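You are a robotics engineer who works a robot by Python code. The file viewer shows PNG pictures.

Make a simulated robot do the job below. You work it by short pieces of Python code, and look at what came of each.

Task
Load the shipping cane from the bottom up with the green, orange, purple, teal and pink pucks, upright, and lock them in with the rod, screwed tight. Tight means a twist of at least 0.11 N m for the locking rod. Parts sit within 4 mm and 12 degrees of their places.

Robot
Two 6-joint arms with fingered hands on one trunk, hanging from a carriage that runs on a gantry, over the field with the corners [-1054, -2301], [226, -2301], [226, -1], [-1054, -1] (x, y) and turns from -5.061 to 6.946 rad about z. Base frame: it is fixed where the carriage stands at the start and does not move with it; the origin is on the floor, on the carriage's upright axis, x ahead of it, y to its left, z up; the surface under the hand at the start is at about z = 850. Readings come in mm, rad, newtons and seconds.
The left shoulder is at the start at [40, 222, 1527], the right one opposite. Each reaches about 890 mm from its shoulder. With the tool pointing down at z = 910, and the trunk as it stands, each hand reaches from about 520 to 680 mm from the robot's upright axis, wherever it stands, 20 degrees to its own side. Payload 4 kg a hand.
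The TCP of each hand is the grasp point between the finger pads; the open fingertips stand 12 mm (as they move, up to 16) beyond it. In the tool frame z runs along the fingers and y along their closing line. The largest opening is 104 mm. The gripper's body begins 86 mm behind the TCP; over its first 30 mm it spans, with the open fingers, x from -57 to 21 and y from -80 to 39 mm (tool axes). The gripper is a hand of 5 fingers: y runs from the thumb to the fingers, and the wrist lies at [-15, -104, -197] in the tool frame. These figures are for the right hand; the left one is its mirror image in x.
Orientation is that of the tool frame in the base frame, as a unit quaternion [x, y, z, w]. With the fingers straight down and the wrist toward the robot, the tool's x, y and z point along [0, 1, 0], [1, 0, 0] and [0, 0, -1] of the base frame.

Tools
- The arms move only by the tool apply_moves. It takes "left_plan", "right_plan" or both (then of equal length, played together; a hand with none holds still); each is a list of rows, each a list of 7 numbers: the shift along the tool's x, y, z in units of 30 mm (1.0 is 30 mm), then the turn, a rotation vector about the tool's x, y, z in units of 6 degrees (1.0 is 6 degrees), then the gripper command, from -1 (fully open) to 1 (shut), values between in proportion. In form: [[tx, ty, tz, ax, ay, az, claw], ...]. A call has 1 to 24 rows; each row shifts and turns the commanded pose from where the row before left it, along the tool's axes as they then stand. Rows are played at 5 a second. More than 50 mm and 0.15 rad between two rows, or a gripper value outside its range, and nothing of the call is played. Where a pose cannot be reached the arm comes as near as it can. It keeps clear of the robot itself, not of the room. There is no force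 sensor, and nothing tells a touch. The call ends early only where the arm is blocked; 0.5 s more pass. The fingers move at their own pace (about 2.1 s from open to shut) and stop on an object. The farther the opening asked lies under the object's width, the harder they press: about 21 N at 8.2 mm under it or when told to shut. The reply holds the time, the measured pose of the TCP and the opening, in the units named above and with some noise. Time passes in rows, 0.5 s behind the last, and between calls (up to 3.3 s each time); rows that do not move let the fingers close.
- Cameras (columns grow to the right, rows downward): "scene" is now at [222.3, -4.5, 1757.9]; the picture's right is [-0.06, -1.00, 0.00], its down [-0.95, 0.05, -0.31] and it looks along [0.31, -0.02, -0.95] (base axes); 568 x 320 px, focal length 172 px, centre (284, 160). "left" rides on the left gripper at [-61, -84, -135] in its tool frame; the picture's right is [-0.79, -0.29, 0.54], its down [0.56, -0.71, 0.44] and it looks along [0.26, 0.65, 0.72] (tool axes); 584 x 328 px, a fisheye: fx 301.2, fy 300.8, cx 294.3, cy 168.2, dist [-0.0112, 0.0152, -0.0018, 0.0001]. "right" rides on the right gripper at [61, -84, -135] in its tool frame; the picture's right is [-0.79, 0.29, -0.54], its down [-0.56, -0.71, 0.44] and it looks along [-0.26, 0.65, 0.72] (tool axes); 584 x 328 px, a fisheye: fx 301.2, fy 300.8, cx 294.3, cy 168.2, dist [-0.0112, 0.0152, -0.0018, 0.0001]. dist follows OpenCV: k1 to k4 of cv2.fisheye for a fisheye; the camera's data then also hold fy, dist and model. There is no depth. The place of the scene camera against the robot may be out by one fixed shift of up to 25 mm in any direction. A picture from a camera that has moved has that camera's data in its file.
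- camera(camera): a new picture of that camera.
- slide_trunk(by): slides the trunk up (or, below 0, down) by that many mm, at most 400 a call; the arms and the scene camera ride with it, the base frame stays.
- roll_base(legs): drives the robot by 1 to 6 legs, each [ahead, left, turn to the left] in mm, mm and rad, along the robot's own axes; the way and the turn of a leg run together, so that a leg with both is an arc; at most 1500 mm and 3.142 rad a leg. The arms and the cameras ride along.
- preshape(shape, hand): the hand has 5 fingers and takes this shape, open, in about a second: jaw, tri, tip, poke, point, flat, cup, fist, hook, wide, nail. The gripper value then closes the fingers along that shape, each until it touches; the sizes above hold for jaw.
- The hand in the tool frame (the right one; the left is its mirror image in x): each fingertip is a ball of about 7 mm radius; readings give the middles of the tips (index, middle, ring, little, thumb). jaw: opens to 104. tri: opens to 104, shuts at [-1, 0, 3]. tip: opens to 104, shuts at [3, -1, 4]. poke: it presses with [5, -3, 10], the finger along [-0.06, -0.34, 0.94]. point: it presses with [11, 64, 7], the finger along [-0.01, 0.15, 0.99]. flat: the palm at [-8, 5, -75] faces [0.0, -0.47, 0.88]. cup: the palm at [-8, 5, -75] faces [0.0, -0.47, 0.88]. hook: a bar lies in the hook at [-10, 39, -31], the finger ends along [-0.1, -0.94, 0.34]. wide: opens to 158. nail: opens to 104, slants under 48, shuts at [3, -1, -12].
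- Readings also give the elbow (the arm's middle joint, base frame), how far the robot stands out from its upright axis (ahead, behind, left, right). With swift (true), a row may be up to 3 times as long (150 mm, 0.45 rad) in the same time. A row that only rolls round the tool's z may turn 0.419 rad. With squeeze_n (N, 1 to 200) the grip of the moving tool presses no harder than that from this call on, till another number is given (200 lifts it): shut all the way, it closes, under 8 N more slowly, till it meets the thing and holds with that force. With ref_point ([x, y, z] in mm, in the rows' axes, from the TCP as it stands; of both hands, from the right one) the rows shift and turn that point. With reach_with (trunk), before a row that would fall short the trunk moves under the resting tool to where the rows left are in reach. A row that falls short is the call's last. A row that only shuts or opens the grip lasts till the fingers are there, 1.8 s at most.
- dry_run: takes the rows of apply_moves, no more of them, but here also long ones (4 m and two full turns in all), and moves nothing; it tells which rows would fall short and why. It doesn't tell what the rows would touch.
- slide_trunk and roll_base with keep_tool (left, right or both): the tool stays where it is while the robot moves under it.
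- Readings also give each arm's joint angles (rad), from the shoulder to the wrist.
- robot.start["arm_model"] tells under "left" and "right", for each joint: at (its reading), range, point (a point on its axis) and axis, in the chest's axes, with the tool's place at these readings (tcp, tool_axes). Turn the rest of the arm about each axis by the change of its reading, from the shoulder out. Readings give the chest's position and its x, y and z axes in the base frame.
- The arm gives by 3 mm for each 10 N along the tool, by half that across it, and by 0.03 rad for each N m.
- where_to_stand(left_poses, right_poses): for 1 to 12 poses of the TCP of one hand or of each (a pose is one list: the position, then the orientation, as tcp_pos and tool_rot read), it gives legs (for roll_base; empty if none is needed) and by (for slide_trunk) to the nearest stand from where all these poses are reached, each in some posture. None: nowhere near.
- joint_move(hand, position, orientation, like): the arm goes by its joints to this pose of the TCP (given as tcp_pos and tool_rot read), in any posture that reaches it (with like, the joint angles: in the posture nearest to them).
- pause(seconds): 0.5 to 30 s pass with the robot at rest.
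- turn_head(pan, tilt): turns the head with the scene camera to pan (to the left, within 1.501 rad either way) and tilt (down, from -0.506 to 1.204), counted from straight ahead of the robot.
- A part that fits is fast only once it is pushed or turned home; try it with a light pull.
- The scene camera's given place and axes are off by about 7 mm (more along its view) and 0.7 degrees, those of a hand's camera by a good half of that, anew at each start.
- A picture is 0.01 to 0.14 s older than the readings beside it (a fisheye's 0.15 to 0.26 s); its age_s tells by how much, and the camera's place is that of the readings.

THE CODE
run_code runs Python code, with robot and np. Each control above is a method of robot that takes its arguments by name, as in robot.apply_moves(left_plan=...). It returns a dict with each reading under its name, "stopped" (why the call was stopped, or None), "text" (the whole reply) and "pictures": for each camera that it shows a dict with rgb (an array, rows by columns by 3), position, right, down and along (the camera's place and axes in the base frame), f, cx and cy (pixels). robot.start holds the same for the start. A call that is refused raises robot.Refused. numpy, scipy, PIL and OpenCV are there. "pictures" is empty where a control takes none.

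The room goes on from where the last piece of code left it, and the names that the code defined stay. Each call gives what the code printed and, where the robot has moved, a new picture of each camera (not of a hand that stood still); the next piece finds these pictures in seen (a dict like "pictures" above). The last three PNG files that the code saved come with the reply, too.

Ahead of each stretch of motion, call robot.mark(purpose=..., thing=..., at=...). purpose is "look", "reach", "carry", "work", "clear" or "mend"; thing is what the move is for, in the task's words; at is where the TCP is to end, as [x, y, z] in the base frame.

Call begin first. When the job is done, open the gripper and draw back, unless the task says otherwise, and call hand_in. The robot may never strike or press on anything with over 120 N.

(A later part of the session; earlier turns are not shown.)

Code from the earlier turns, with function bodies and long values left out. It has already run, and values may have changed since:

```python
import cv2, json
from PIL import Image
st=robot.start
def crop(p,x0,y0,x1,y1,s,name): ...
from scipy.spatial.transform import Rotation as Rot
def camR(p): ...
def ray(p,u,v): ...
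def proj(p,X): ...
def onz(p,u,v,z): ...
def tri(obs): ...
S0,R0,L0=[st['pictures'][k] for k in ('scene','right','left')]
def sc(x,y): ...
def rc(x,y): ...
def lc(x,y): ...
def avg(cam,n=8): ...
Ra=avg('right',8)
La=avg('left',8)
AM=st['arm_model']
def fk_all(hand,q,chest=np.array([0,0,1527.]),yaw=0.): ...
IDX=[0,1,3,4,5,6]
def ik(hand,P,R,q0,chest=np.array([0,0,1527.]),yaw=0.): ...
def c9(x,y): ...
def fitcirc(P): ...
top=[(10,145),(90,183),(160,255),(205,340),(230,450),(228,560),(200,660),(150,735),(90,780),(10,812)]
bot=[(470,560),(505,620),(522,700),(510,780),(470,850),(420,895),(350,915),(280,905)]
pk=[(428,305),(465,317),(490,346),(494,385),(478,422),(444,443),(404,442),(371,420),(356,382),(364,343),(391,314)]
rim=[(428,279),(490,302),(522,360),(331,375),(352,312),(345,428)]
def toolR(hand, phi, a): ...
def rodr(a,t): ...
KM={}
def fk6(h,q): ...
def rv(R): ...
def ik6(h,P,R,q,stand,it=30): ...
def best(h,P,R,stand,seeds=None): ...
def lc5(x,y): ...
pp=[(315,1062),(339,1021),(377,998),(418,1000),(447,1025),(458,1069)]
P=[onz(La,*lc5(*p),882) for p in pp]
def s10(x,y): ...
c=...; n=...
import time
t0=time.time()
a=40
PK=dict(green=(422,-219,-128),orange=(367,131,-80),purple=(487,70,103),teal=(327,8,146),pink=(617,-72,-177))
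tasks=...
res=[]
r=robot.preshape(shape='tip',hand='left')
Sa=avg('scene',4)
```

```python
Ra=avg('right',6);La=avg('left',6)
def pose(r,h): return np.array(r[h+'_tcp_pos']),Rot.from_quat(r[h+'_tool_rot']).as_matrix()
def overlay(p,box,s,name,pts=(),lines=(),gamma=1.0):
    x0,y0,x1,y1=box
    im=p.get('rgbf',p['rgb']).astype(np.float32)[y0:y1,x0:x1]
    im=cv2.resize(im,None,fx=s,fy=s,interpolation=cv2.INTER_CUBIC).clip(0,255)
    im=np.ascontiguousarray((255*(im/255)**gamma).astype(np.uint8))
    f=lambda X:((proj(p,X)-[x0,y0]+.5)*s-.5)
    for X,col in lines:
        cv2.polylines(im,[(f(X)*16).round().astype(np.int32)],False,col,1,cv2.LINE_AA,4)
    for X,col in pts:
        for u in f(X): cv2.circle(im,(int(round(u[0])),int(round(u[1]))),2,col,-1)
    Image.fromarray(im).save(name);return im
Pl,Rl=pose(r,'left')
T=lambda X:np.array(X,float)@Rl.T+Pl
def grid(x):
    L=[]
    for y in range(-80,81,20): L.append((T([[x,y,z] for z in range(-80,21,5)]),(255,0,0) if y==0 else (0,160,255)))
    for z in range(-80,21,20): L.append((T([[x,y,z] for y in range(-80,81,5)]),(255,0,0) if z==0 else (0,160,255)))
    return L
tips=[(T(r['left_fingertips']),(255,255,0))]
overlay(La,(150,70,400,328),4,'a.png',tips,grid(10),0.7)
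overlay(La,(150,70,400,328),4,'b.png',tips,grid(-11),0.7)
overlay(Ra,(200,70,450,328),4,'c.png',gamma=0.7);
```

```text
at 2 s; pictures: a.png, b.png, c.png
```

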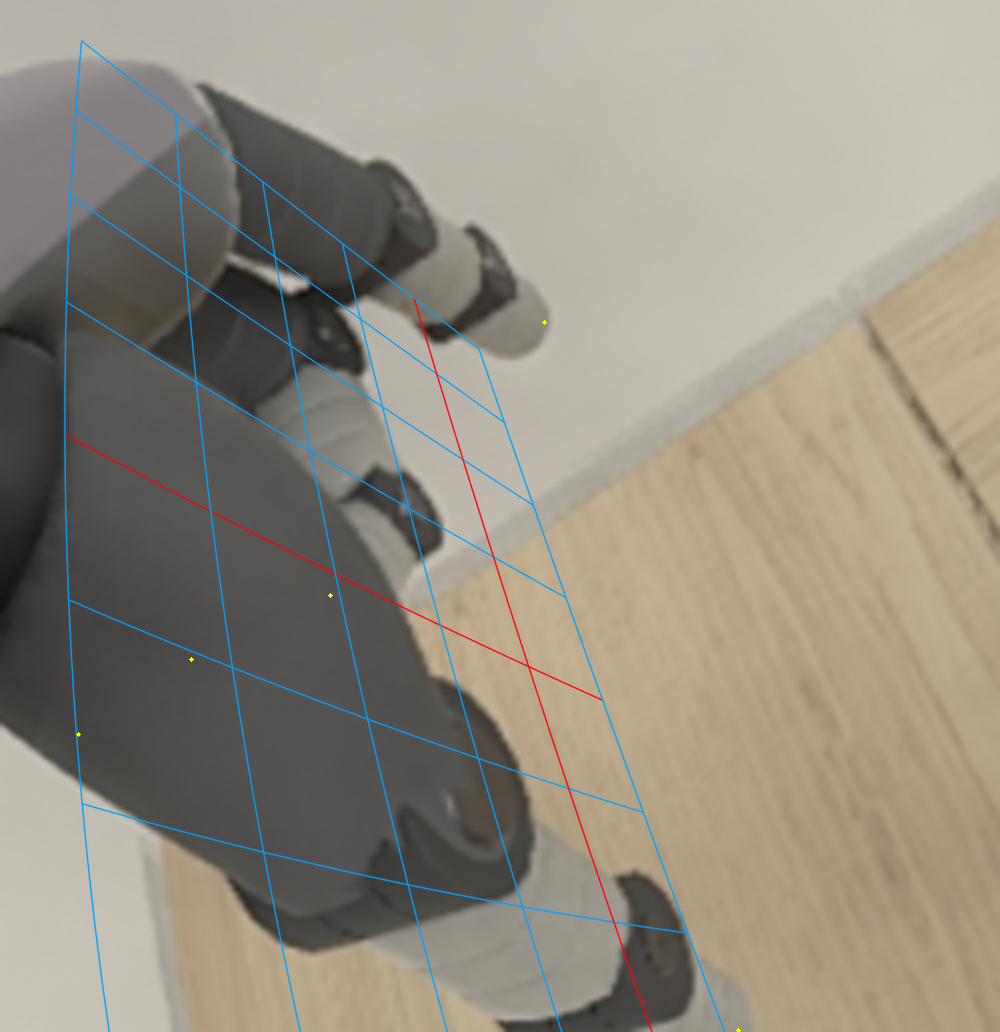

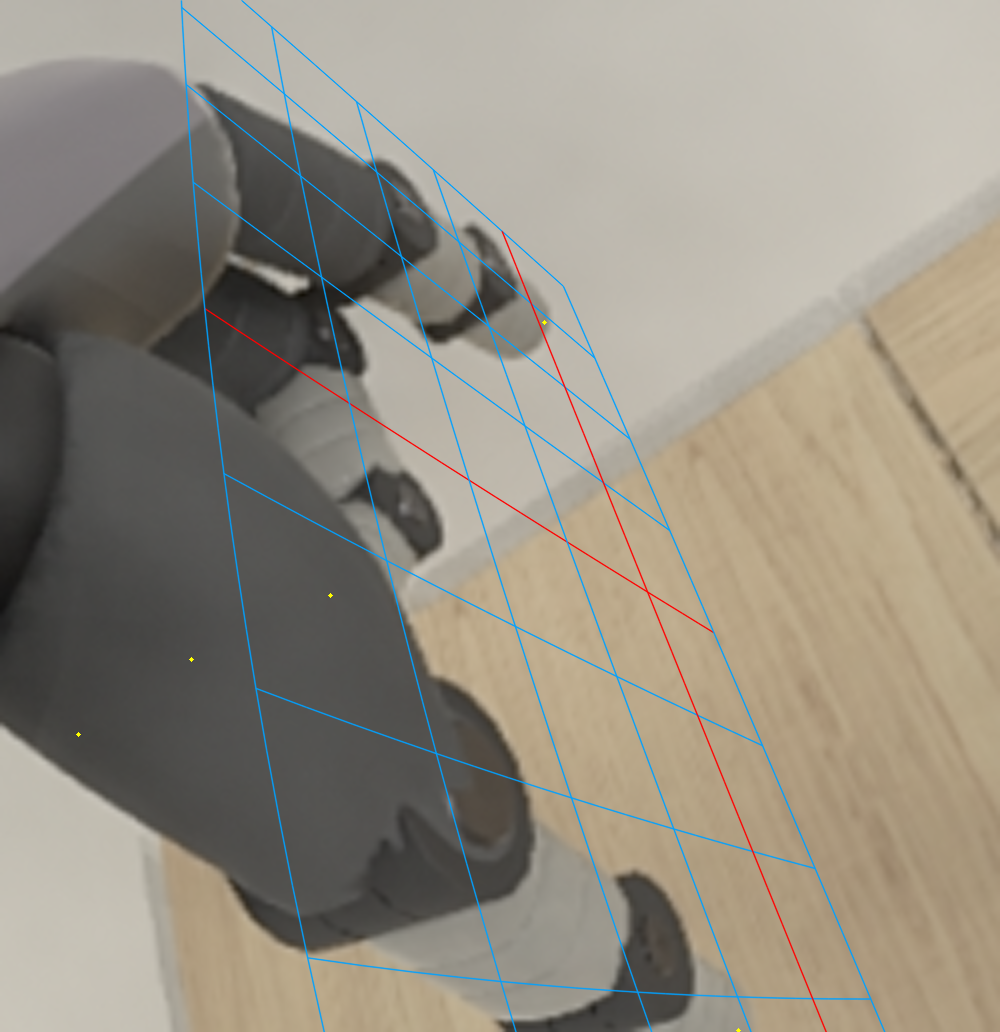

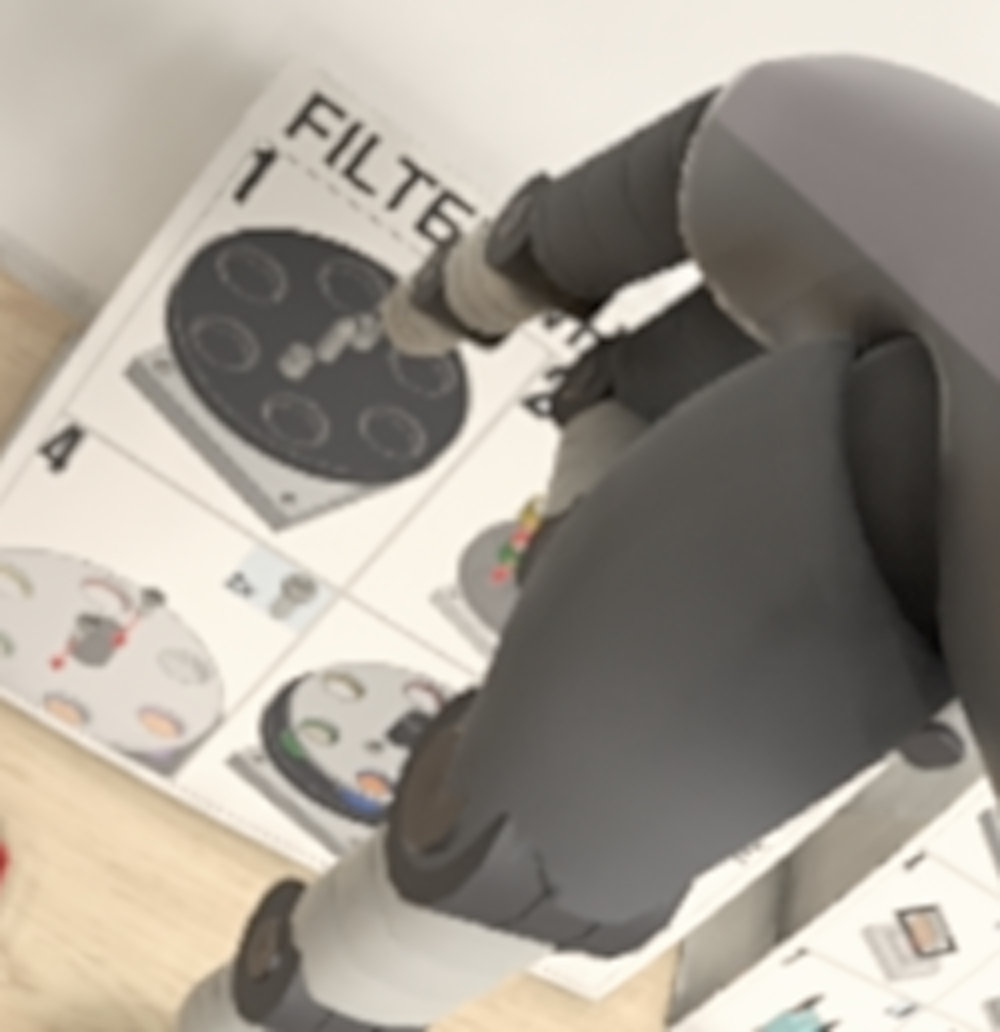

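```python
def seg(a,b,ra,rb,n): return [np.r_[np.array(a)*(1-t)+np.array(b)*t,ra*(1-t)+rb*t] for t in np.linspace(0,1,n)]
def hand_spheres(h,g=80):
    y=g/2+7;S=[];N=[]
    def add(n,l): S.extend(l);N.extend([n]*len(l))
    for n,x in (('index',10),('middle',-10)):
        pip=(x*1.1,46-(59-y)*0.15,-36);dip=(x,51-(59-y)*0.5,-15)
        add(n,seg((x*1.1,28,-72),pip,11,10,4)+seg(pip,dip,10,9,4)+seg(dip,(x,y,3.5),9,7,4))
    add('ring',seg((-30,25,-75),(-30,33,-42),10,10,3)+seg((-30,33,-42),(-28,12,-29),10,9,3)+seg((-28,12,-29),(-26,-7,-50),9,7,3))
    add('little',seg((-48,18,-80),(-49,25,-48),9,9,3)+seg((-49,25,-48),(-46,7,-37),9,8,3)+seg((-46,7,-37),(-43,-11,-55),8,7,3))
    for x in (-41,-18,5): add('palm',seg((x,20,-82),(x*0.8-3,-42,-130),16,18,5))
    mc=(0,-52+(59-y)*0.3,-55);ip=(0,-56+(59-y)*0.65,-22)
    add('thumb',seg((0,-52,-105),mc,22,15,4)+seg(mc,ip,13,10,4)+seg(ip,(0,-y,2),10,7,4))
    add('link',seg((-15,-50,-128),(-15,-104,-197),32,38,5))
    add('cam',seg((61,-84,-135),(20,-84,-160),22,15,3))
    S=np.array(S)
    if h=='left': S[:,0]*=-1
    return S,N
def body(h,q,stand,g=80):
    stand=np.array(stand,float);C=rodr([0,0,1],stand[3]);p,R,P,A=fk6(h,q)
    p=C@p+stand[:3];R=C@R;P=P@C.T+stand[:3];A=A@C.T
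    S,N=hand_spheres(h,g);S=np.c_[S[:,:3]@R.T+p,S[:,3]];N=list(N)
    out=A[4]*(1 if h=='right' else -1);w=P[4]
    ex=seg(w-out*70,w+out*50,44,44,5);N+=['housing']*5
    ex+=seg(w-out*62,P[3],40,42,6)+seg(P[3],P[2],45,50,3);N+=['forearm']*9
    ex+=seg(P[2],P[1],50,50,6);N+=['upper']*6
    return np.r_[S,np.array(ex)],N
TAB=850.
PK=dict(green=[421,-219,-130],orange=[371,131,-71],purple=[490,70,70],teal=[325,9,143],pink=[617,-72,-177])
CANE=[460,-72,6.]
def obstacles(pucks,rod=True):
    O={n:(PK[n][0],PK[n][1],33.5,882) for n in pucks}
    O['cane']=(CANE[0],CANE[1],38.5,1045);O['handle']=(440,-75,22,1170)
    if rod: O['tube']=(575,88,9,970);O['rod']=(575,88,4,1095);O['knob']=(575,88,13,1095,1065);O['plate']=(575,88,34,857)
    O['tray']=(600,-250,52,870)
    return O
def clear(S,N,O):
    res={}
    d=S[:,2]-S[:,3]-TAB;i=d.argmin();res['table']=(round(d[i],1),N[i])
    d=860-S[:,0]-S[:,3];i=d.argmin();res['wall']=(round(d[i],1),N[i])
    # leaning board
    dx=(671+(S[:,2]-850)*0.45-S[:,0])*0.9;dy=S[:,1]+225
    d=np.where((dx<0)&(dy<0),np.maximum(dx,dy),np.hypot(np.maximum(dx,0),np.maximum(dy,0)))-S[:,3];i=d.argmin();res['board']=(round(d[i],1),N[i])
    for n,o in O.items():
        dr=np.hypot(S[:,0]-o[0],S[:,1]-o[1])-o[2];dz=S[:,2]-o[3]
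        if len(o)>4: dz=np.maximum(dz,o[4]-S[:,2])
        d=np.where((dr<0)&(dz<0),np.maximum(dr,dz),np.hypot(np.maximum(dr,0),np.maximum(dz,0)))-S[:,3];i=d.argmin();res[n]=(round(d[i],1),N[i])
    return res
def short(res,lim=25): return {k:(float(v[0]),v[1]) for k,v in res.items() if v[0]<lim}
def hd(a): return np.array([np.cos(np.radians(a)),np.sin(np.radians(a)),0])
def grip(h,xy,zb,phi,a=50,beta=6,sg=4,hg=17.5):
    ph=phi+(-beta if h=='right' else beta)
    R=toolR(h,ph,a);G=np.array([xy[0],xy[1],zb+hg])+hd(ph)*sg
    return G-R[:,2]*3,R
def cxy(s): return np.array(CANE[:2])+hd(CANE[2])[:2]*s
TR={'g':grip('right',PK['green'],850,PK['green'][2]),'o':grip('right',PK['orange'],850,PK['orange'][2]),
 'i1':grip('right',cxy(20),858,6),'i1o':grip('right',cxy(85),858,6),'i2':grip('right',cxy(20),896,6),'i2o':grip('right',cxy(85),896,6)}
res=[]
for x in (100,160,220):
  for y in (-5,-80):
    for z in (1480,1527,1580):
      for yaw in (0.4,0.6,0.8):
        ms=[best('right',P,R,[x,y,z,yaw])[1] for P,R in TR.values()]
        res.append(((x,y,z,yaw),np.array(ms)))
top=sorted(res,key=lambda r:-r[1].min())[:8]
for s,m in top: print(s,m)
for s in (top[0][0],(160,-5,1527,0.6)):
  print(s)
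  for k,(P,R) in TR.items():
    q,m=best('right',P,R,s);S,N=body('right',q,s,80 if len(k)==1 else 67)
    print(k,q,round(m,2),short(clear(S,N,obstacles(list(PK)))))
```

```text
(160, -5, 1580, 0.8) [0.329 0.184 0.713 0.552 0.722 0.633]
(100, -5, 1527, 0.8) [0.221 0.14  0.646 0.54  0.675 0.554]
(220, -5, 1580, 0.6) [0.319 0.096 0.61  0.574 0.568 0.521]
(100, -5, 1527, 0.6) [0.307 0.067 0.466 0.327 0.433 0.382]
(220, -5, 1580, 0.4) [0.346 0.034 0.495 0.448 0.403 0.402]
(160, -5, 1527, 0.8) [0.166 0.026 0.73  0.638 0.724 0.663]
(220, -80, 1580, 0.6) [0.192 0.011 0.494 0.54  0.505 0.529]
(160, -5, 1527, 0.6) [ 0.226 -0.006  0.511  0.464  0.488  0.428]
(160, -5, 1580, 0.8)
g [-0.823 -0.015  1.359  1.378  0.682  0.258] 0.33 {'table': (3.7, 'middle'), 'green': (4.0, 'index')}
o [-0.533 -0.218  1.424  1.536 -0.075 -0.886] 0.18 {'table': (3.7, 'middle'), 'orange': (4.1, 'index')}
i1 [-0.182  0.397  1.086  1.44  -1.294 -1.2  ] 0.71 {'table': (11.7, 'middle'), 'pink': (19.0, 'little'), 'cane': (-0.0, 'index')}
i1o [ 0.074  0.425  0.737  1.43  -1.375 -1.33 ] 0.55 {'table': (11.7, 'middle'), 'board': (8.5, 'housing'), 'pink': (-13.4, 'little')}
i2 [-0.301  0.455  1.337  1.47  -1.285 -1.049] 0.72 {'cane': (-0.0, 'index')}
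i2o [-0.101  0.486  1.1    1.485 -1.375 -1.119] 0.63 {'board': (14.6, 'housing'), 'pink': (24.6, 'little')}
(160, -5, 1527, 0.6)
g [-0.925  0.066  1.705  1.632  0.541 -0.145] 0.23 {'table': (3.7, 'middle'), 'green': (4.0, 'index')}
o [-0.6   -0.408  1.607  0.765 -0.3   -0.418] -0.01 {'table': (3.7, 'middle'), 'orange': (4.0, 'index')}
i1 [-0.125  0.32   1.327  1.233 -1.496 -1.015] 0.51 {'table': (11.7, 'middle'), 'pink': (19.0, 'little'), 'cane': (-0.1, 'index')}
i1o [ 0.094  0.337  1.058  1.227 -1.543 -1.098] 0.46 {'table': (11.7, 'middle'), 'board': (-0.0, 'housing'), 'pink': (-13.4, 'little')}
i2 [-0.197  0.369  1.523  1.277 -1.52  -0.889] 0.49 {'cane': (-0.0, 'index')}
i2o [ 0.004  0.384  1.295  1.282 -1.58  -0.95 ] 0.43 {'board': (9.1, 'housing'), 'pink': (24.6, 'little')}
at 2 s; pictures: none, as the robot has not moved
```

```python
from scipy.interpolate import CubicSpline,PchipInterpolator
def rb(x,y): return (x,y)
print('board',tri([(R0,175,227),(S0,318,134.3)]),tri([(R0,274,82),(S0,325,78.5)]))
def stand_of(r):
    a=np.array(r['chest axes']);return np.r_[r['chest position'],np.arctan2(a[0][1],a[0][0])]
def q_of(r,h): return np.array(r[h+'_joint angles'])[IDX]
def gval(g): return float(np.clip(1-2*g/104.,-1,1))
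def path(way,step=36,astep=0.12,ease=True,nmin=1):
    # way: list of (P,R); smooth curve through them; returns poses after the first
    P=np.array([w[0] for w in way],float);Rs=[w[1] for w in way]
    dl=[max(np.linalg.norm(P[i+1]-P[i])/step,np.linalg.norm(rv(Rs[i+1]@Rs[i].T))/astep,1e-3) for i in range(len(P)-1)]
    t=np.r_[0,np.cumsum(dl)];f=PchipInterpolator(t,P) if len(P)>2 else (lambda u:P[0]+(P[1]-P[0])*u/t[-1])
    n=max(nmin,int(np.ceil(t[-1]))+(1 if ease and t[-1]>1.5 else 0))
    w=np.ones(n)
    if ease and n>2: w[0]=w[-1]=0.5
    us=np.cumsum(w)/w.sum()*t[-1];out=[]
    for u in us:
        i=min(np.searchsorted(t,u,side='right')-1,len(P)-2);s=(u-t[i])/dl[i]
        out.append((np.array(f(u)),Rot.from_rotvec(Rot.from_matrix(Rs[i+1]@Rs[i].T).as_rotvec()*s).as_matrix()@Rs[i]))
    return out
def rows(start,poses,claw):
    P,R=start;out=[];cl=np.broadcast_to(claw,(len(poses),))
    for (P2,R2),c in zip(poses,cl):
        out.append([*(R.T@(P2-P)/30),*(Rot.from_matrix(R.T@R2).as_rotvec()/np.radians(6)),float(c)]);P,R=P2,R2
    return [[float(x) for x in o] for o in out]
def check(h,poses,q,stand,O,g=80,lim=25,verbose=True,held=None):
    worst={};mm=9;em=0
    for k,(P,R) in enumerate(poses):
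        q2,e,m=ik6(h,P,R,q,np.array(stand,float));dq=np.abs(q2-q).max();q=q2;mm=min(mm,m);em=max(em,e)
        S,N=body(h,q,stand,g)
        if held is not None:
            c=P+R@held[0];n=R@held[1];u=np.cross(n,[1,0,0]);u/=np.linalg.norm(u);v=np.cross(n,u)
            ex=[np.r_[c+31.5*(np.cos(t)*u+np.sin(t)*v)+n*z,2] for t in np.linspace(0,6.283,24) for z in (-14,14)]
            S=np.r_[S,ex];N=N+['PUCK']*len(ex)
        for n,v in clear(S,N,O).items():
            if n not in worst or v[0]<worst[n][0]: worst[n]=(float(v[0]),v[1],k)
        if verbose>1: print(k,P.round(0),q.round(2),round(m,2),round(dq,2))
    if verbose: print(len(poses),'rows; joint margin',round(mm,2),'err',round(em,1),'q',q.round(2),{k:v for k,v in worst.items() if v[0]<lim})
    return q
sR=[100,-5,1527,0.8]
P0,R0_=pose(r,'right');q=q_of(r,'right')
for t in np.linspace(0,1,6):
    q,e,m=ik6('right',P0,R0_,q,np.array([100*t,-5*t,1527,0.8*t]));print(q,round(m,2))
Pg,Rg=TR['g']
hov=(Pg+[0,0,70]-hd(50)*10,Rg)
qq=check('right',path([(P0,R0_),hov,(Pg,Rg)]),q,sR,obstacles(list(PK)),verbose=2)
```

```text
board (array([ 676.864, -231.693,  838.16 ]), [array([-0.011,  0.693]), array([-0.117, -0.179])]) (array([ 815.456, -226.299, 1123.783]), [array([ 1.128, -0.299]), array([-0.238,  0.302])])
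[ 0.473  0.006  1.886  0.006 -1.713  0.002] 0.29
[ 0.263  0.343  2.136  0.227 -1.747  0.296] 0.23
[-0.273  1.159  2.365  0.545 -1.331  1.069] -0.0
[-0.195  0.854  2.659  0.903 -1.832  0.982] -0.3
[-0.475  0.907  2.999  1.024 -1.772  0.823] -0.64
[-2.068  0.278  3.094 -0.122 -0.206  0.643] -0.92
0 [ 552. -270. 1222.] [-1.9   0.23  3.   -0.02 -0.34  0.67] -0.75 0.17
1 [ 524. -265. 1194.] [-1.66  0.05  2.88 -0.01 -0.44  0.67] -0.52 0.24
2 [ 498. -261. 1166.] [-1.77  1.07  2.42 -1.13 -1.14  2.86] -0.62 2.18
3 [ 476. -257. 1137.] [-1.78  1.07  2.33 -1.08 -1.15  2.96] -0.63 0.11
4 [ 457. -253. 1108.] [-1.74  1.01  2.26 -1.02 -1.14  3.  ] -0.59 0.08
5 [ 442. -248. 1078.] [-1.52  0.61  2.15 -1.13 -0.87  2.86] -0.37 0.41
6 [ 429. -244. 1047.] [-1.41  0.42  2.03 -1.25 -0.76  2.92] -0.26 0.18
7 [ 420. -240. 1016.] [-1.31  0.31  1.9  -1.38 -0.7   3.07] -0.16 0.15
8 [ 414. -236.  985.] [-1.22  0.24  1.76 -1.51 -0.68  3.25] -0.25 0.18
9 [ 411. -232.  953.] [-1.13  0.19  1.62 -1.62 -0.69  3.43] -0.43 0.18
10 [ 411. -229.  921.] [-1.04  0.16  1.48 -1.71 -0.69  3.55] -0.55 0.14
11 [ 414. -225.  887.] [-0.95  0.15  1.33 -1.78 -0.68  3.64] -0.64 0.15
12 [ 417. -223.  870.] [-0.9   0.15  1.26 -1.82 -0.68  3.69] -0.68 0.08
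13 rows; joint margin -0.75 err 351.7 q [-0.9   0.15  1.26 -1.82 -0.68  3.69] {'table': (3.7, 'middle', 12), 'green': (4.0, 'index', 12)}
at 2 s; pictures: none, as the robot has not moved
```

```python
s0=stand_of(r);q=q_of(r,'right')
ps=path([(P0,R0_),hov,(Pg,Rg)])
qq=check('right',ps,q,s0,obstacles(list(PK)),verbose=2)
for t in np.linspace(0,1,6):
    qq,e,m=ik6('right',Pg+[0,0,50],Rg,qq,np.array([100*t,-5*t,1527,0.8*t]));print(qq,round(m,2))
def campic(h,P,R):
    p=dict(seen.get(h,st['pictures'][h]));Pc,Rc=CAM[h];p['position']=P+R@Pc;M=R@Rc;p['right'],p['down'],p['along']=M.T;return p
CAM={}
for h in ('left','right'):
    P,R=pose(st,h);p=st['pictures'][h];CAM[h]=(R.T@(p['position']-P),R.T@camR(p));print(CAM[h])
for k,(P,R) in enumerate(ps):
    print(k,proj(campic('right',P,R),[[421,-219,882],[460,-72,1044],[460,-72,860],[617,-72,882],[440,-72,1150]]).round(0).tolist())
print(robot.dry_run(right_plan=rows((P0,R0_),ps,gval(84)))['text'])
```

```text
0 [ 552. -270. 1222.] [ 0.4   0.01  1.94  0.01 -1.69  0.05] 0.32 0.07
1 [ 524. -265. 1194.] [ 0.26  0.    2.04  0.01 -1.61  0.16] 0.33 0.14
2 [ 498. -261. 1166.] [ 0.12 -0.    2.1   0.01 -1.5   0.25] 0.26 0.14
3 [ 476. -257. 1137.] [-0.01 -0.01  2.13 -0.   -1.37  0.35] 0.24 0.13
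4 [ 457. -253. 1108.] [-0.12 -0.02  2.12 -0.02 -1.23  0.45] 0.24 0.15
5 [ 442. -248. 1078.] [-0.22 -0.04  2.09 -0.03 -1.07  0.54] 0.27 0.16
6 [ 429. -244. 1047.] [-0.29 -0.05  2.03 -0.05 -0.91  0.65] 0.34 0.16
7 [ 420. -240. 1016.] [-0.34 -0.07  1.94 -0.09 -0.74  0.76] 0.33 0.16
8 [ 414. -236.  985.] [-0.36 -0.08  1.82 -0.14 -0.58  0.9 ] 0.32 0.16
9 [ 411. -232.  953.] [-0.36 -0.09  1.68 -0.24 -0.42  1.1 ] 0.31 0.19
10 [ 411. -229.  921.] [-0.33 -0.08  1.5  -0.39 -0.28  1.3 ] 0.32 0.21
11 [ 414. -225.  887.] [-0.27 -0.01  1.22 -1.13 -0.09  2.13] 0.39 0.82
12 [ 417. -223.  870.] [-0.24  0.1   1.13 -1.99 -0.04  3.09] -0.09 0.97
13 rows; joint margin -0.09 err 0.0 q [-0.24  0.1   1.13 -1.99 -0.04  3.09] {'table': (3.7, 'middle', 12), 'green': (4.0, 'index', 12)}
[-0.311 -0.095  1.481 -0.413 -0.274  1.317] 0.31
[-0.474  0.061  1.47  -1.046 -0.22   2.204] 0.46
[-0.639  0.184  1.5   -1.408 -0.313  2.806] 0.2
[-0.792  0.229  1.522 -1.542 -0.444  3.12 ] -0.12
[-0.923  0.218  1.516 -1.621 -0.571  3.343] -0.34
[-1.026  0.161  1.483 -1.686 -0.683  3.526] -0.52
(array([ -60.5,  -83.4, -134. ]), array([[-0.789,  0.557,  0.258],
       [-0.288, -0.707,  0.646],
       [ 0.542,  0.436,  0.719]]))
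(array([  61.2,  -82.4, -134.7]), array([[-0.788, -0.56 , -0.257],
       [ 0.29 , -0.704,  0.648],
       [-0.544,  0.436,  0.717]]))
0 [[114.0, 354.0], [2.0, 254.0], [42.0, 280.0], [91.0, 196.0], [-60.0, 240.0]]
1 [[140.0, 357.0], [16.0, 254.0], [59.0, 288.0], [101.0, 197.0], [-49.0, 231.0]]
2 [[166.0, 356.0], [28.0, 250.0], [74.0, 294.0], [110.0, 196.0], [-43.0, 214.0]]
3 [[189.0, 351.0], [35.0, 243.0], [87.0, 298.0], [116.0, 194.0], [-42.0, 191.0]]
4 [[210.0, 344.0], [38.0, 234.0], [98.0, 301.0], [120.0, 191.0], [-48.0, 161.0]]
5 [[229.0, 335.0], [36.0, 222.0], [107.0, 302.0], [121.0, 188.0], [-60.0, 128.0]]
6 [[245.0, 323.0], [27.0, 209.0], [114.0, 304.0], [119.0, 185.0], [-79.0, 92.0]]
7 [[259.0, 310.0], [12.0, 195.0], [118.0, 305.0], [114.0, 183.0], [-104.0, 56.0]]
8 [[269.0, 294.0], [-10.0, 181.0], [119.0, 306.0], [107.0, 182.0], [-135.0, 24.0]]
9 [[277.0, 277.0], [-39.0, 167.0], [117.0, 309.0], [97.0, 182.0], [-170.0, -2.0]]
10 [[278.0, 257.0], [-73.0, 133.0], [105.0, 303.0], [86.0, 170.0], [-197.0, -55.0]]
11 [[278.0, 231.0], [-109.0, 74.0], [84.0, 288.0], [73.0, 148.0], [-210.0, -131.0]]
12 [[279.0, 216.0], [-127.0, 42.0], [72.0, 280.0], [66.0, 137.0], [-214.0, -169.0]]
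right hand would fall short: row 12, 13 (row 12: the arm can't take that pose from this posture; short by 4.0 mm and 0.0 rad; another posture of the arm reaches the last pose; with reach_with the robot looks for a place from which the rows are in reach)
right fingertips at the last pose, as now bent (base frame): [[465.0, -258.0, 874.0], [387.0, -247.0, 898.0], [373.0, -257.0, 894.0], [359.0, -266.0, 889.0], [377.0, -179.0, 867.0]]
at 2 s; pictures: scene
```

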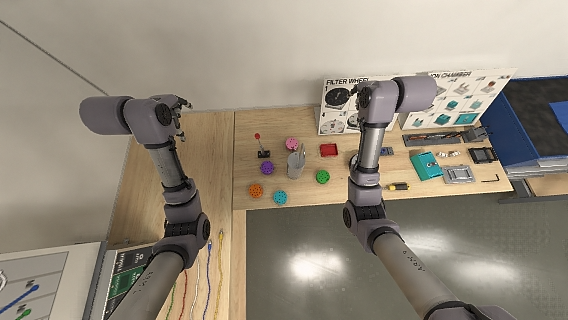

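```python
def solve_neg(h,P,R,stand):
    out=(None,-9)
    for s in ([0.2,0.1,1.5,0.6,-1.2,0],[0.0,0.1,1.5,-0.8,-0.7,1.5],[0.2,0.1,1.2,1.2,-1.0,-1.2]):
        q,e,m=ik6(h,P,R,s,np.array(stand,float),it=25)
        if e>1: continue
        m=min(m,-q[4]-0.15)
        if m>out[1]: out=(q,m)
        if m>0: break
    return out
def cpt(s,l): return np.array(CANE[:2])+hd(CANE[2])[:2]*s+hd(CANE[2]+90)[:2]*l
TR={'g':grip('right',PK['green'],850,PK['green'][2]),'gh':grip('right',PK['green'],920,PK['green'][2]),'o':grip('right',PK['orange'],850,PK['orange'][2]),'oh':grip('right',PK['orange'],920,PK['orange'][2]),
 'i1':grip('right',cxy(20),858,6),'i1o':grip('right',cpt(72,25),858,6),'i2':grip('right',cxy(20),896,6),'i2o':grip('right',cpt(75,25),930,6)}
res=[];t0=time.time()
for x in (-60,0,60,120,180):
  for y in (-5,-80):
    for z in (1300,1360,1420,1480):
      for yaw in (0.0,0.2,0.4,0.6,0.8):
        ms=[solve_neg('right',P,R,[x,y,z,yaw])[1] for P,R in TR.values()]
        res.append(((x,y,z,yaw),np.array(ms)))
print(time.time()-t0,list(TR))
for name,ix in (('all',range(8)),('g+i1',[0,1,4,5]),('o+i',[2,3,4,5,6,7])):
    print(name)
    for s,m in sorted(res,key=lambda r:-r[1][list(ix)].min())[:6]: print(s,m)
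```

```text
17.018800020217896 ['g', 'gh', 'o', 'oh', 'i1', 'i1o', 'i2', 'i2o']
all
(-60, -80, 1360, 0.8) [0.259 0.12  0.182 0.118 0.387 0.286 0.401 0.251]
(0, -5, 1420, 0.6) [0.153 0.151 0.102 0.001 0.287 0.268 0.272 0.18 ]
(0, -80, 1420, 0.8) [ 0.138  0.146  0.071 -0.031  0.495  0.405  0.514  0.388]
(-60, -80, 1300, 0.8) [ 0.155 -0.08   0.128  0.053  0.413  0.26   0.437  0.239]
(0, -5, 1360, 0.6) [ 0.17   0.023  0.018 -0.112  0.27   0.193  0.275  0.148]
(0, -80, 1360, 0.8) [ 0.161  0.061 -0.014 -0.146  0.53   0.394  0.57   0.402]
g+i1
(0, -80, 1420, 0.6) [ 0.408  0.306 -0.057 -0.188  0.294  0.335  0.252  0.195]
(60, -80, 1420, 0.6) [ 0.268  0.185 -0.198 -0.387  0.325  0.305  0.296  0.219]
(60, -80, 1420, 0.4) [ 0.258  0.178 -0.297 -0.508  0.186  0.271  0.11   0.095]
(60, -5, 1420, 0.4) [ 0.28   0.221 -0.142 -0.326  0.159  0.192  0.106  0.056]
(0, -5, 1420, 0.6) [0.153 0.151 0.102 0.001 0.287 0.268 0.272 0.18 ]
(120, -80, 1420, 0.4) [ 0.219  0.141 -0.414 -0.697  0.162  0.2    0.09   0.053]
o+i
(0, -5, 1420, 0.8) [-0.178 -0.094  0.225  0.162  0.537  0.406  0.59   0.443]
(-60, -80, 1360, 0.8) [0.259 0.12  0.182 0.118 0.387 0.286 0.401 0.251]
(-60, -5, 1360, 0.8) [-0.086 -0.43   0.301  0.087  0.421  0.27   0.464  0.278]
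(-60, -80, 1300, 0.8) [ 0.155 -0.08   0.128  0.053  0.413  0.26   0.437  0.239]
(60, -5, 1480, 0.8) [-0.453 -0.259  0.133  0.04   0.611  0.511  0.656  0.551]
(-60, -5, 1300, 0.6) [ 0.161 -9.     0.131  0.035  0.147  0.085  0.14   0.015]
at 2 s; pictures: none, as the robot has not moved
```

```python
def leg_to(s,x,y,yaw):
    th=yaw-s[3];d=rodr([0,0,1],-s[3])[:2,:2]@(np.array([x,y])-s[:2])
    if abs(th)>1e-3:
        M=np.array([[np.sin(th),-(1-np.cos(th))],[1-np.cos(th),np.sin(th)]])/th;d=np.linalg.solve(M,d)
    return [float(d[0]),float(d[1]),float(th)]
sR=[-60,-80,1360,0.8]
q=q_of(r,'right')
for t in np.linspace(0,1,6):
    q,e,m=ik6('right',P0,R0_,q,np.array([-60*t,-80*t,1527,0.8*t]));print(q,round(m,2))
P1=P0-[0,0,167]
O=obstacles(list(PK))
ps=path([(P1,R0_),hov,(Pg,Rg)])
qq=check('right',ps,q,sR,O,verbose=2)
for k,(P,R) in enumerate([(P1,R0_)]+ps):
    print(k,proj(campic('right',P,R),[[421,-219,882],[460,-72,1044],[460,-72,860],[617,-72,882],[440,-72,1150]]).round(0).tolist())
O=obstacles(['orange','purple','teal','pink'])
held=(Rg.T@(np.array([421,-219,866])-Pg),Rg.T@[0,0,1])
way=[(Pg,Rg),grip('right',[425,-222],895,-128),grip('right',[520,-170],905,-55),grip('right',cpt(85,0),900,-2),grip('right',cpt(72,25),880,6),grip('right',cpt(72,25),858,6)]
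qq=check('right',path(way),qq,sR,O,verbose=2,held=held,g=67)
print(leg_to(s0,-60,-80,0.8))
```

```text
[ 0.473  0.006  1.886  0.006 -1.713  0.002] 0.29
[ 0.364  0.245  2.009  0.142 -1.731  0.218] 0.28
[ 0.181  0.582  2.128  0.338 -1.663  0.542] 0.24
[-0.456  1.544  2.234  0.607 -1.062  1.443] 0.13
[-0.409  1.544  2.417  0.965 -1.166  1.362] -0.05
[-0.47   1.659  2.579  1.176 -1.229  1.47 ] -0.22
0 [ 551. -270. 1067.] [-0.56  1.67  2.65  1.12 -1.26  1.59] -0.29 0.12
1 [ 520. -264. 1063.] [-0.46  0.67  2.78  0.53 -2.26  1.47] -0.42 1.01
2 [ 493. -260. 1055.] [-0.65  0.67  2.94  0.64 -1.86  1.4 ] -0.58 0.41
3 [ 470. -255. 1043.] [-1.54  0.37  3.02  0.05 -0.58  1.01] -0.66 1.27
4 [ 450. -250. 1029.] [-1.12  1.06  2.58 -0.27 -1.29  2.35] -0.22 1.34
5 [ 434. -246. 1012.] [-1.02  0.68  2.5  -0.5  -1.17  2.22] -0.13 0.38
6 [ 423. -241.  993.] [-1.42  1.35  2.43 -0.64 -1.39  3.13] -0.27 0.91
7 [ 415. -237.  972.] [-1.38  1.17  2.37 -0.62 -1.35  3.09] -0.23 0.17
8 [ 411. -233.  951.] [-1.1   0.62  2.29 -0.71 -1.11  2.7 ] 0.05 0.55
9 [ 411. -229.  926.] [-1.01  0.47  2.2  -0.77 -1.03  2.66] 0.14 0.15
10 [ 414. -225.  889.] [-0.93  0.39  2.06 -0.82 -0.93  2.65] 0.22 0.13
11 [ 417. -223.  870.] [-0.89  0.36  1.99 -0.84 -0.89  2.66] 0.26 0.08
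12 rows; joint margin -0.66 err 393.7 q [-0.89  0.36  1.99 -0.84 -0.89  2.66] {'table': (3.7, 'middle', 11), 'green': (4.0, 'index', 11), 'handle': (16.4, 'palm', 0)}
0 [[94.0, 372.0], [-95.0, 185.0], [-1.0, 255.0], [78.0, 141.0], [-259.0, 84.0]]
1 [[112.0, 370.0], [-76.0, 187.0], [12.0, 261.0], [86.0, 145.0], [-232.0, 78.0]]
2 [[146.0, 363.0], [-46.0, 186.0], [36.0, 269.0], [97.0, 150.0], [-184.0, 65.0]]
3 [[176.0, 354.0], [-23.0, 183.0], [56.0, 276.0], [105.0, 154.0], [-147.0, 49.0]]
4 [[201.0, 343.0], [-9.0, 178.0], [72.0, 281.0], [110.0, 157.0], [-124.0, 32.0]]
5 [[222.0, 331.0], [-2.0, 171.0], [86.0, 285.0], [112.0, 159.0], [-113.0, 16.0]]
6 [[240.0, 318.0], [-2.0, 166.0], [96.0, 289.0], [111.0, 162.0], [-113.0, 3.0]]
7 [[255.0, 304.0], [-9.0, 161.0], [104.0, 293.0], [108.0, 166.0], [-123.0, -7.0]]
8 [[266.0, 290.0], [-22.0, 159.0], [110.0, 299.0], [103.0, 171.0], [-143.0, -13.0]]
9 [[275.0, 276.0], [-42.0, 160.0], [114.0, 306.0], [96.0, 178.0], [-171.0, -13.0]]
10 [[279.0, 260.0], [-67.0, 141.0], [108.0, 305.0], [88.0, 173.0], [-194.0, -44.0]]
11 [[279.0, 233.0], [-106.0, 79.0], [86.0, 289.0], [74.0, 150.0], [-209.0, -126.0]]
12 [[279.0, 216.0], [-127.0, 42.0], [72.0, 280.0], [66.0, 137.0], [-214.0, -169.0]]
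0 [ 418. -225.  892.] [-0.94  0.41  2.07 -0.8  -0.93  2.65] 0.21 0.08
1 [ 422. -226.  915.] [-1.01  0.54  2.14 -0.76 -0.97  2.7 ] 0.14 0.12
2 [ 428. -225.  917.] [-1.08  0.7   2.12 -0.78 -0.91  2.83] 0.07 0.17
3 [ 436. -223.  919.] [-1.17  0.91  2.08 -0.83 -0.86  3.02] -0.02 0.2
4 [ 446. -220.  921.] [-1.3   1.19  2.03 -0.91 -0.89  3.31] -0.31 0.29
5 [ 456. -217.  922.] [-1.25  1.19  1.96 -1.04 -0.75  3.37] -0.37 0.15
6 [ 468. -212.  923.] [-1.44  1.5   1.9  -1.15 -0.88  3.71] -0.7 0.33
7 [ 479. -207.  924.] [-1.02  1.12  1.78 -1.44 -0.39  3.57] -0.57 0.49
8 [ 491. -201.  924.] [-1.35  1.54  1.75 -1.43 -0.72  3.89] -0.88 0.42
9 [ 502. -194.  924.] [-1.58  1.91  1.58 -1.36 -0.99  4.1 ] -1.1 0.36
10 [ 511. -187.  925.] [-1.15  1.61  1.54 -1.78 -0.51  4.18] -1.18 0.48
11 [ 519. -180.  925.] [-0.86  1.47  1.52 -2.53 -0.33  4.72] -1.72 0.76
12 [ 524. -173.  925.] [-1.06  1.69  1.46 -2.4  -0.56  4.72] -1.71 0.23
13 [ 529. -164.  925.] [-1.26  1.89  1.36 -2.2  -0.77  4.63] -1.63 0.21
14 [ 534. -153.  925.] [-1.36  2.02  1.27 -2.17 -0.9   4.64] -1.64 0.13
15 [ 539. -140.  924.] [-1.44  2.12  1.18 -2.17 -1.    4.66] -1.66 0.1
16 [ 543. -125.  924.] [-1.5   2.21  1.09 -2.18 -1.09  4.68] -1.68 0.09
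17 [ 546. -109.  923.] [-1.56  2.29  0.99 -2.2  -1.18  4.71] -1.7 0.1
18 [549. -93. 922.] [-1.61  2.37  0.88 -2.21 -1.26  4.73] -1.73 0.11
19 [550. -76. 921.] [-1.67  2.45  0.77 -2.23 -1.34  4.75] -1.75 0.12
20 [548. -56. 917.] [-1.73  2.52  0.65 -2.24 -1.42  4.77] -1.77 0.12
21 [535. -40. 896.] [-1.84  2.59  0.52 -2.22 -1.48  4.77] -1.77 0.13
22 [535. -40. 878.] [-1.95  2.61  0.37 -2.17 -1.51  4.81] -1.81 0.15
23 rows; joint margin -1.81 err 84.6 q [-1.95  2.61  0.37 -2.17 -1.51  4.81] {'table': (8.0, 'PUCK', 22), 'pink': (-4.3, 'little', 22), 'cane': (4.5, 'PUCK', 21), 'handle': (10.6, 'forearm', 22)}
[-88.37612028733551, -51.29407295724371, 0.8]
at 2 s; pictures: none, as the robot has not moved
```

```python
HANDLE={'handle':(424,-76,10,1330),'hook':(400,-79,25,1330,1220)}
def obstacles(pucks,rod=True):
    O={n:(PK[n][0],PK[n][1],33.5,882) for n in pucks}
    O['cane']=(CANE[0],CANE[1],38.5,1045);O.update(HANDLE)
    O['tube']=(575,88,9,970);O['plate']=(575,88,34,857)
    if rod: O['rod']=(575,88,4,1095);O['knob']=(575,88,13,1095,1065)
    O['tray']=(600,-250,52,870)
    return O
def score(h,poses,stand,O=None,q=None):
    stand=np.array(stand,float)
    if q is None:
        q,m=solve_neg(h,*poses[0],stand)
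        if q is None or m<0: return (m,0,0)
    mm=9;dqm=0;cl=999
    for k,(P,R) in enumerate(poses):
        q2,e,m=ik6(h,P,R,q,stand,it=10)
        if e>1: return (-9,0,0)
        if k: dqm=max(dqm,np.abs(q2-q).max())
        q=q2;mm=min(mm,m,-q[4]-0.15)
        if mm<0: return (mm,0,0)
        if O is not None and k%2==0:
            S,N=body(h,q,stand);S=S[-14:];cl=min(cl,min(v[0] for v in clear(S,N[-14:],O).values()))
    return (round(mm,2),round(dqm,2),round(cl))
wayG=[(Pg,Rg),grip('right',[425,-222],895,-128),grip('right',[515,-170],905,-55),grip('right',cpt(85,0),900,-2),grip('right',cpt(72,25),895,6),grip('right',cpt(72,25),860,6),grip('right',cxy(20),858,6)]
psG=[wayG[0]]+path(wayG)
wayO=[TR['o'],grip('right',PK['orange'],905,-71),grip('right',[340,0],915,-71),grip('right',[370,-140],915,-70),grip('right',[490,-185],915,-45),grip('right',cpt(85,-15),905,-2),grip('right',cpt(75,0),896,6),grip('right',cxy(20),896,6)]
psO=[wayO[0]]+path(wayO)
O=obstacles(['teal','pink','purple']);res=[];t0=time.time()
for x in (-60,0,60,120,180):
  for y in (-5,-80,-160):
    for z in (1360,1400,1440,1480,1520):
      for yaw in (0.2,0.35,0.5,0.65,0.8):
        s=(x,y,z,yaw);res.append((s,score('right',psG,s,O),score('right',psO,s,O)))
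print(time.time()-t0)
for i in (1,2):
    print(i)
    for t in sorted(res,key=lambda t:-min(t[i][0],0.6-t[i][1],t[i][2]/150) if t[i][1] else 9-t[i][0])[:8]: print(t[0],[float(x) for x in t[1]],[float(x) for x in t[2]])
```

```text
16.6444890499115
1
(0, -160, 1400, 0.65) [0.24, 0.28, 56.0] [-0.16895250389523603, 0.0, 0.0]
(0, -80, 1400, 0.5) [0.2, 0.35, 40.0] [-0.15501749759127986, 0.0, 0.0]
(60, -160, 1440, 0.65) [0.19, 0.31, 64.0] [-0.22648495253616846, 0.0, 0.0]
(60, -80, 1440, 0.35) [0.21, 0.43, 42.0] [-0.27009709853585245, 0.0, 0.0]
(60, -80, 1400, 0.5) [0.16, 0.25, 44.0] [-0.29868213158463747, 0.0, 0.0]
(60, -80, 1440, 0.5) [0.14, 0.36, 46.0] [-0.20152468789826267, 0.0, 0.0]
(0, -160, 1360, 0.65) [0.13, 0.25, 58.0] [-0.24634614107430602, 0.0, 0.0]
(60, -80, 1400, 0.35) [0.13, 0.28, 32.0] [-0.3752836029983468, 0.0, 0.0]
2
(-60, -160, 1400, 0.8) [-9.0, 0.0, 0.0] [0.02, 1.07, 82.0]
(-60, -80, 1440, 0.8) [-0.1808729585887101, 0.0, 0.0] [-8.206069649144276e-05, 0.0, 0.0]
(-60, -80, 1360, 0.8) [-0.019821211804424754, 0.0, 0.0] [-0.0022287714811937975, 0.0, 0.0]
(60, -5, 1440, 0.8) [-0.33353979891041563, 0.0, 0.0] [-0.0025059220237774738, 0.0, 0.0]
(-60, -80, 1520, 0.8) [-0.15701522625425213, 0.0, 0.0] [-0.0034744729564417376, 0.0, 0.0]
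(-60, -5, 1360, 0.65) [-0.1535645771332419, 0.0, 0.0] [-0.0034998345923243634, 0.0, 0.0]
(60, -5, 1480, 0.65) [-0.30838273540221106, 0.0, 0.0] [-0.005277275912251855, 0.0, 0.0]
(0, -5, 1520, 0.65) [-0.36493344757200674, 0.0, 0.0] [-0.005708744223178436, 0.0, 0.0]
at 2 s; pictures: none, as the robot has not moved
```

```python
sR=[15,-105,1405,0.53]
print(score('right',psG,sR,O))
q=q_of(r,'right')
for t in np.linspace(0,1,5):
    q,e,m=ik6('right',P0,R0_,q,np.array([sR[0]*t,sR[1]*t,1527,sR[3]*t]));print(q,round(m,2))
P1=P0-[0,0,122]
O=obstacles(list(PK))
ps=path([(P1,R0_),hov,(Pg,Rg)])
qq=check('right',ps,q,sR,O,verbose=2)
qq=check('right',psG,qq,sR,obstacles(['orange','purple','teal','pink']),verbose=2,held=held,g=67)
# left arm riding along
for t in np.linspace(0,1,4):
    S,N=body('left',q_of(r,'left'),[sR[0]*t,sR[1]*t,1405,sR[3]*t],104);print(short(clear(S,N,O),100),S[:,1].max(),S[:,2].min())
```

```text
(np.float64(0.22), np.float64(0.26), 45)
[ 0.473  0.006  1.886  0.006 -1.713  0.002] 0.29
[ 0.365  0.147  2.036  0.063 -1.759  0.158] 0.25
[ 0.235  0.325  2.175  0.145 -1.78   0.368] 0.19
[ 0.053  0.578  2.307  0.264 -1.743  0.672] 0.06
[-0.31   1.12   2.432  0.428 -1.501  1.271] -0.07
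0 [ 551. -270. 1109.] [-0.33  1.02  2.48  0.35 -1.55  1.28] -0.12 0.1
1 [ 520. -264. 1099.] [-0.49  1.01  2.55  0.19 -1.51  1.47] -0.19 0.19
2 [ 493. -260. 1085.] [-0.52  0.73  2.59 -0.   -1.53  1.36] -0.22 0.28
3 [ 470. -255. 1068.] [-0.55  0.42  2.58 -0.19 -1.47  1.22] -0.22 0.31
4 [ 450. -250. 1048.] [-0.61  0.21  2.56 -0.32 -1.32  1.19] -0.19 0.22
5 [ 434. -246. 1027.] [-0.68  0.04  2.5  -0.43 -1.13  1.24] -0.14 0.18
6 [ 423. -241. 1003.] [-0.74 -0.07  2.42 -0.52 -0.95  1.35] -0.06 0.18
7 [ 415. -237.  978.] [-0.78 -0.13  2.31 -0.63 -0.8   1.54] 0.05 0.19
8 [ 411. -233.  953.] [-0.79 -0.14  2.18 -0.78 -0.68  1.81] 0.18 0.27
9 [ 411. -229.  925.] [-0.78 -0.13  2.06 -0.92 -0.62  2.04] 0.28 0.23
10 [ 414. -225.  889.] [-0.73 -0.09  1.91 -1.03 -0.57  2.22] 0.32 0.18
11 [ 417. -223.  870.] [-0.71 -0.07  1.83 -1.09 -0.55  2.31] 0.34 0.09
12 rows; joint margin -0.22 err 11.7 q [-0.71 -0.07  1.83 -1.09 -0.55  2.31] {'table': (3.7, 'middle', 11), 'green': (4.0, 'index', 11)}
0 [ 417. -223.  870.] [-0.71 -0.07  1.83 -1.09 -0.55  2.31] 0.34 0.0
1 [ 418. -225.  892.] [-0.73 -0.08  1.92 -0.99 -0.58  2.18] 0.32 0.13
2 [ 422. -226.  915.] [-0.75 -0.07  2.02 -0.86 -0.59  2.01] 0.33 0.17
3 [ 428. -225.  917.] [-0.75  0.01  2.04 -0.72 -0.55  1.89] 0.32 0.14
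4 [ 435. -223.  919.] [-0.75  0.1   2.06 -0.56 -0.52  1.76] 0.3 0.16
5 [ 444. -220.  921.] [-0.74  0.18  2.08 -0.39 -0.5   1.61] 0.29 0.17
6 [ 454. -217.  922.] [-0.72  0.27  2.08 -0.2  -0.48  1.46] 0.28 0.19
7 [ 465. -212.  923.] [-0.69  0.37  2.08 -0.   -0.48  1.31] 0.28 0.2
8 [ 476. -207.  924.] [-0.66  0.46  2.08  0.21 -0.47  1.14] 0.28 0.21
9 [ 486. -201.  924.] [-0.61  0.54  2.07  0.44 -0.48  0.95] 0.3 0.23
10 [ 497. -194.  924.] [-0.56  0.61  2.04  0.68 -0.51  0.75] 0.32 0.24
11 [ 506. -187.  925.] [-0.49  0.67  2.01  0.91 -0.56  0.54] 0.36 0.23
12 [ 513. -180.  925.] [-0.41  0.7   1.96  1.11 -0.64  0.33] 0.41 0.21
13 [ 519. -173.  925.] [-0.32  0.71  1.89  1.27 -0.75  0.16] 0.47 0.18
14 [ 525. -164.  925.] [-0.22  0.69  1.82  1.36 -0.88  0.01] 0.54 0.15
15 [ 531. -153.  924.] [-0.12  0.64  1.74  1.4  -1.03 -0.11] 0.62 0.15
16 [ 536. -140.  924.] [-0.01  0.59  1.65  1.4  -1.18 -0.22] 0.71 0.15
17 [ 541. -125.  923.] [ 0.1   0.52  1.55  1.38 -1.33 -0.31] 0.68 0.14
18 [ 545. -109.  923.] [ 0.21  0.46  1.45  1.34 -1.46 -0.41] 0.55 0.13
19 [548. -92. 922.] [ 0.32  0.39  1.33  1.28 -1.58 -0.51] 0.43 0.12
20 [550. -75. 921.] [ 0.42  0.32  1.2   1.21 -1.67 -0.62] 0.33 0.13
21 [547. -56. 919.] [ 0.52  0.25  1.07  1.13 -1.75 -0.72] 0.26 0.13
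22 [535. -40. 912.] [ 0.57  0.19  0.98  1.05 -1.78 -0.81] 0.22 0.09
23 [534. -40. 879.] [ 0.63  0.18  0.76  1.01 -1.7  -0.95] 0.3 0.22
24 [508. -56. 878.] [ 0.47  0.2   1.02  1.06 -1.75 -0.85] 0.26 0.26
25 [486. -70. 878.] [ 0.36  0.22  1.19  1.1  -1.77 -0.79] 0.24 0.17
26 rows; joint margin 0.22 err 0.0 q [ 0.36  0.22  1.19  1.1  -1.77 -0.79] {'table': (0.0, 'PUCK', 0), 'board': (15.2, 'housing', 21), 'pink': (-2.9, 'little', 23), 'cane': (-29.0, 'PUCK', 25), 'handle': (12.8, 'PUCK', 25)}
{} 359.08632780974335 1110.0338906202232
{} 403.6657259792223 1110.0338906202232
{} 450.5770214354328 1110.0338906202232
{} 481.2827449840295 1110.0338906202232
at 2 s; pictures: none, as the robot has not moved
```

```python
import copy
LOG=[]
def snap(tag,cams=('right',),n=4):
    out=[]
    for c in cams:
        ps_=[];rs=[]
        for i in range(n):
            rr=robot.camera(camera=c);ps_.append(rr['pictures'][c]);rs.append(rr)
        p=dict(ps_[-1]);p['rgbf']=np.mean([x['rgb'].astype(np.float32) for x in ps_],0);p['rgb']=p['rgbf'].round().astype(np.uint8)
        p['cam']=c;p['tag']=tag;p['read']={k:v for k,v in rs[-1].items() if k not in('pictures','text')}
        LOG.append(p);out.append(p)
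    return out if len(out)>1 else out[0]
def brief(r,h):
    print(r.get('stopped'),'t',r['time'],h,r[h+'_tcp_pos'],r[h+'_tool_rot'],'gap',r[h+'_finger_gap'],'q',r[h+'_joint angles'],'stand',stand_of(r))
a_,b_,c_=snap('start',('right','left','scene'));print(a_['read'].keys())
robot.mark(purpose='reach',thing='green puck',at=[417,-223,870])
r=robot.preshape(shape='tri',hand='right');print(r['right_fingertips'])
P0,R0_=pose(r,'right')
hov=(np.array([414,-234,975.]),Rg)
ps=path([(P0,R0_),hov]);q=check('right',ps,q_of(r,'right'),stand_of(r),O,verbose=2)
for t in np.linspace(0,1,4):
    q,e,m=ik6('right',*hov,q,np.array([0,0,1527-122*t,0]));print(q,round(m,2))
for t in np.linspace(0,1,4):
    q,e,m=ik6('right',*hov,q,np.array([sR[0]*t,sR[1]*t,1405,sR[3]*t]));print(q,round(m,2))
r=robot.apply_moves(right_plan=rows((P0,R0_),ps[:6],gval(88)));brief(r,'right');print(ps[5][0],r['right_fingertips'])
p1=snap('mid');overlay(p1,(0,100,260,328),4,'a.png');
```

```text
dict_keys(['stopped', 'taken'])
[[11.4, 58.0, 2.4], [-10.5, 55.3, 4.1], [-26.2, -6.9, -54.6], [-41.9, -9.9, -61.7], [0.8, -60.1, 1.8]]
0 [ 559. -270. 1220.] [ 0.41  0.01  1.92  0.01 -1.67  0.06] 0.34 0.06
1 [ 542. -266. 1192.] [ 0.3   0.01  1.97  0.01 -1.58  0.17] 0.39 0.12
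2 [ 525. -262. 1163.] [ 0.18  0.01  2.01  0.01 -1.46  0.28] 0.36 0.12
3 [ 508. -257. 1134.] [ 0.07 -0.    2.02  0.   -1.33  0.39] 0.34 0.13
4 [ 491. -253. 1105.] [-0.04 -0.02  2.02 -0.02 -1.19  0.5 ] 0.34 0.14
5 [ 474. -249. 1076.] [-0.14 -0.03  2.   -0.04 -1.04  0.61] 0.36 0.15
6 [ 457. -245. 1047.] [-0.22 -0.05  1.96 -0.07 -0.89  0.73] 0.35 0.16
7 [ 440. -240. 1018.] [-0.29 -0.07  1.89 -0.11 -0.72  0.86] 0.33 0.16
8 [ 423. -236.  989.] [-0.35 -0.09  1.8  -0.18 -0.56  1.02] 0.31 0.17
9 [ 414. -234.  975.] [-0.37 -0.1   1.75 -0.23 -0.47  1.12] 0.31 0.1
10 rows; joint margin 0.31 err 0.0 q [-0.37 -0.1   1.75 -0.23 -0.47  1.12] {}
[-0.371 -0.094  1.75  -0.228 -0.471  1.121] 0.31
[-0.392 -0.112  1.908 -0.187 -0.605  1.053] 0.29
[-0.397 -0.133  2.051 -0.164 -0.738  1.   ] 0.27
[-0.384 -0.158  2.18  -0.154 -0.876  0.954] 0.18
[-0.384 -0.158  2.18  -0.154 -0.876  0.954] 0.18
[-0.536 -0.144  2.232 -0.329 -0.797  1.205] 0.13
[-0.674 -0.151  2.253 -0.539 -0.737  1.492] 0.11
[-0.795 -0.17   2.253 -0.76  -0.716  1.797] 0.11
None t 4.4 right [474.6, -247.8, 1075.7] [0.834, 0.508, 0.2, -0.081] gap 88.5 q [-0.138, -0.04, 0.0, 1.997, -0.044, -1.038, 0.609] stand [  -0.1   -0.5 1526.9    0. ]
[ 473.656 -248.856 1076.072] [[9.8, 51.2, 4.0], [-10.3, 51.2, 4.0], [-26.2, -6.9, -54.6], [-41.9, -9.9, -61.7], [-0.4, -51.5, 3.5]]
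at 4 s; pictures: scene, right, a.png
```

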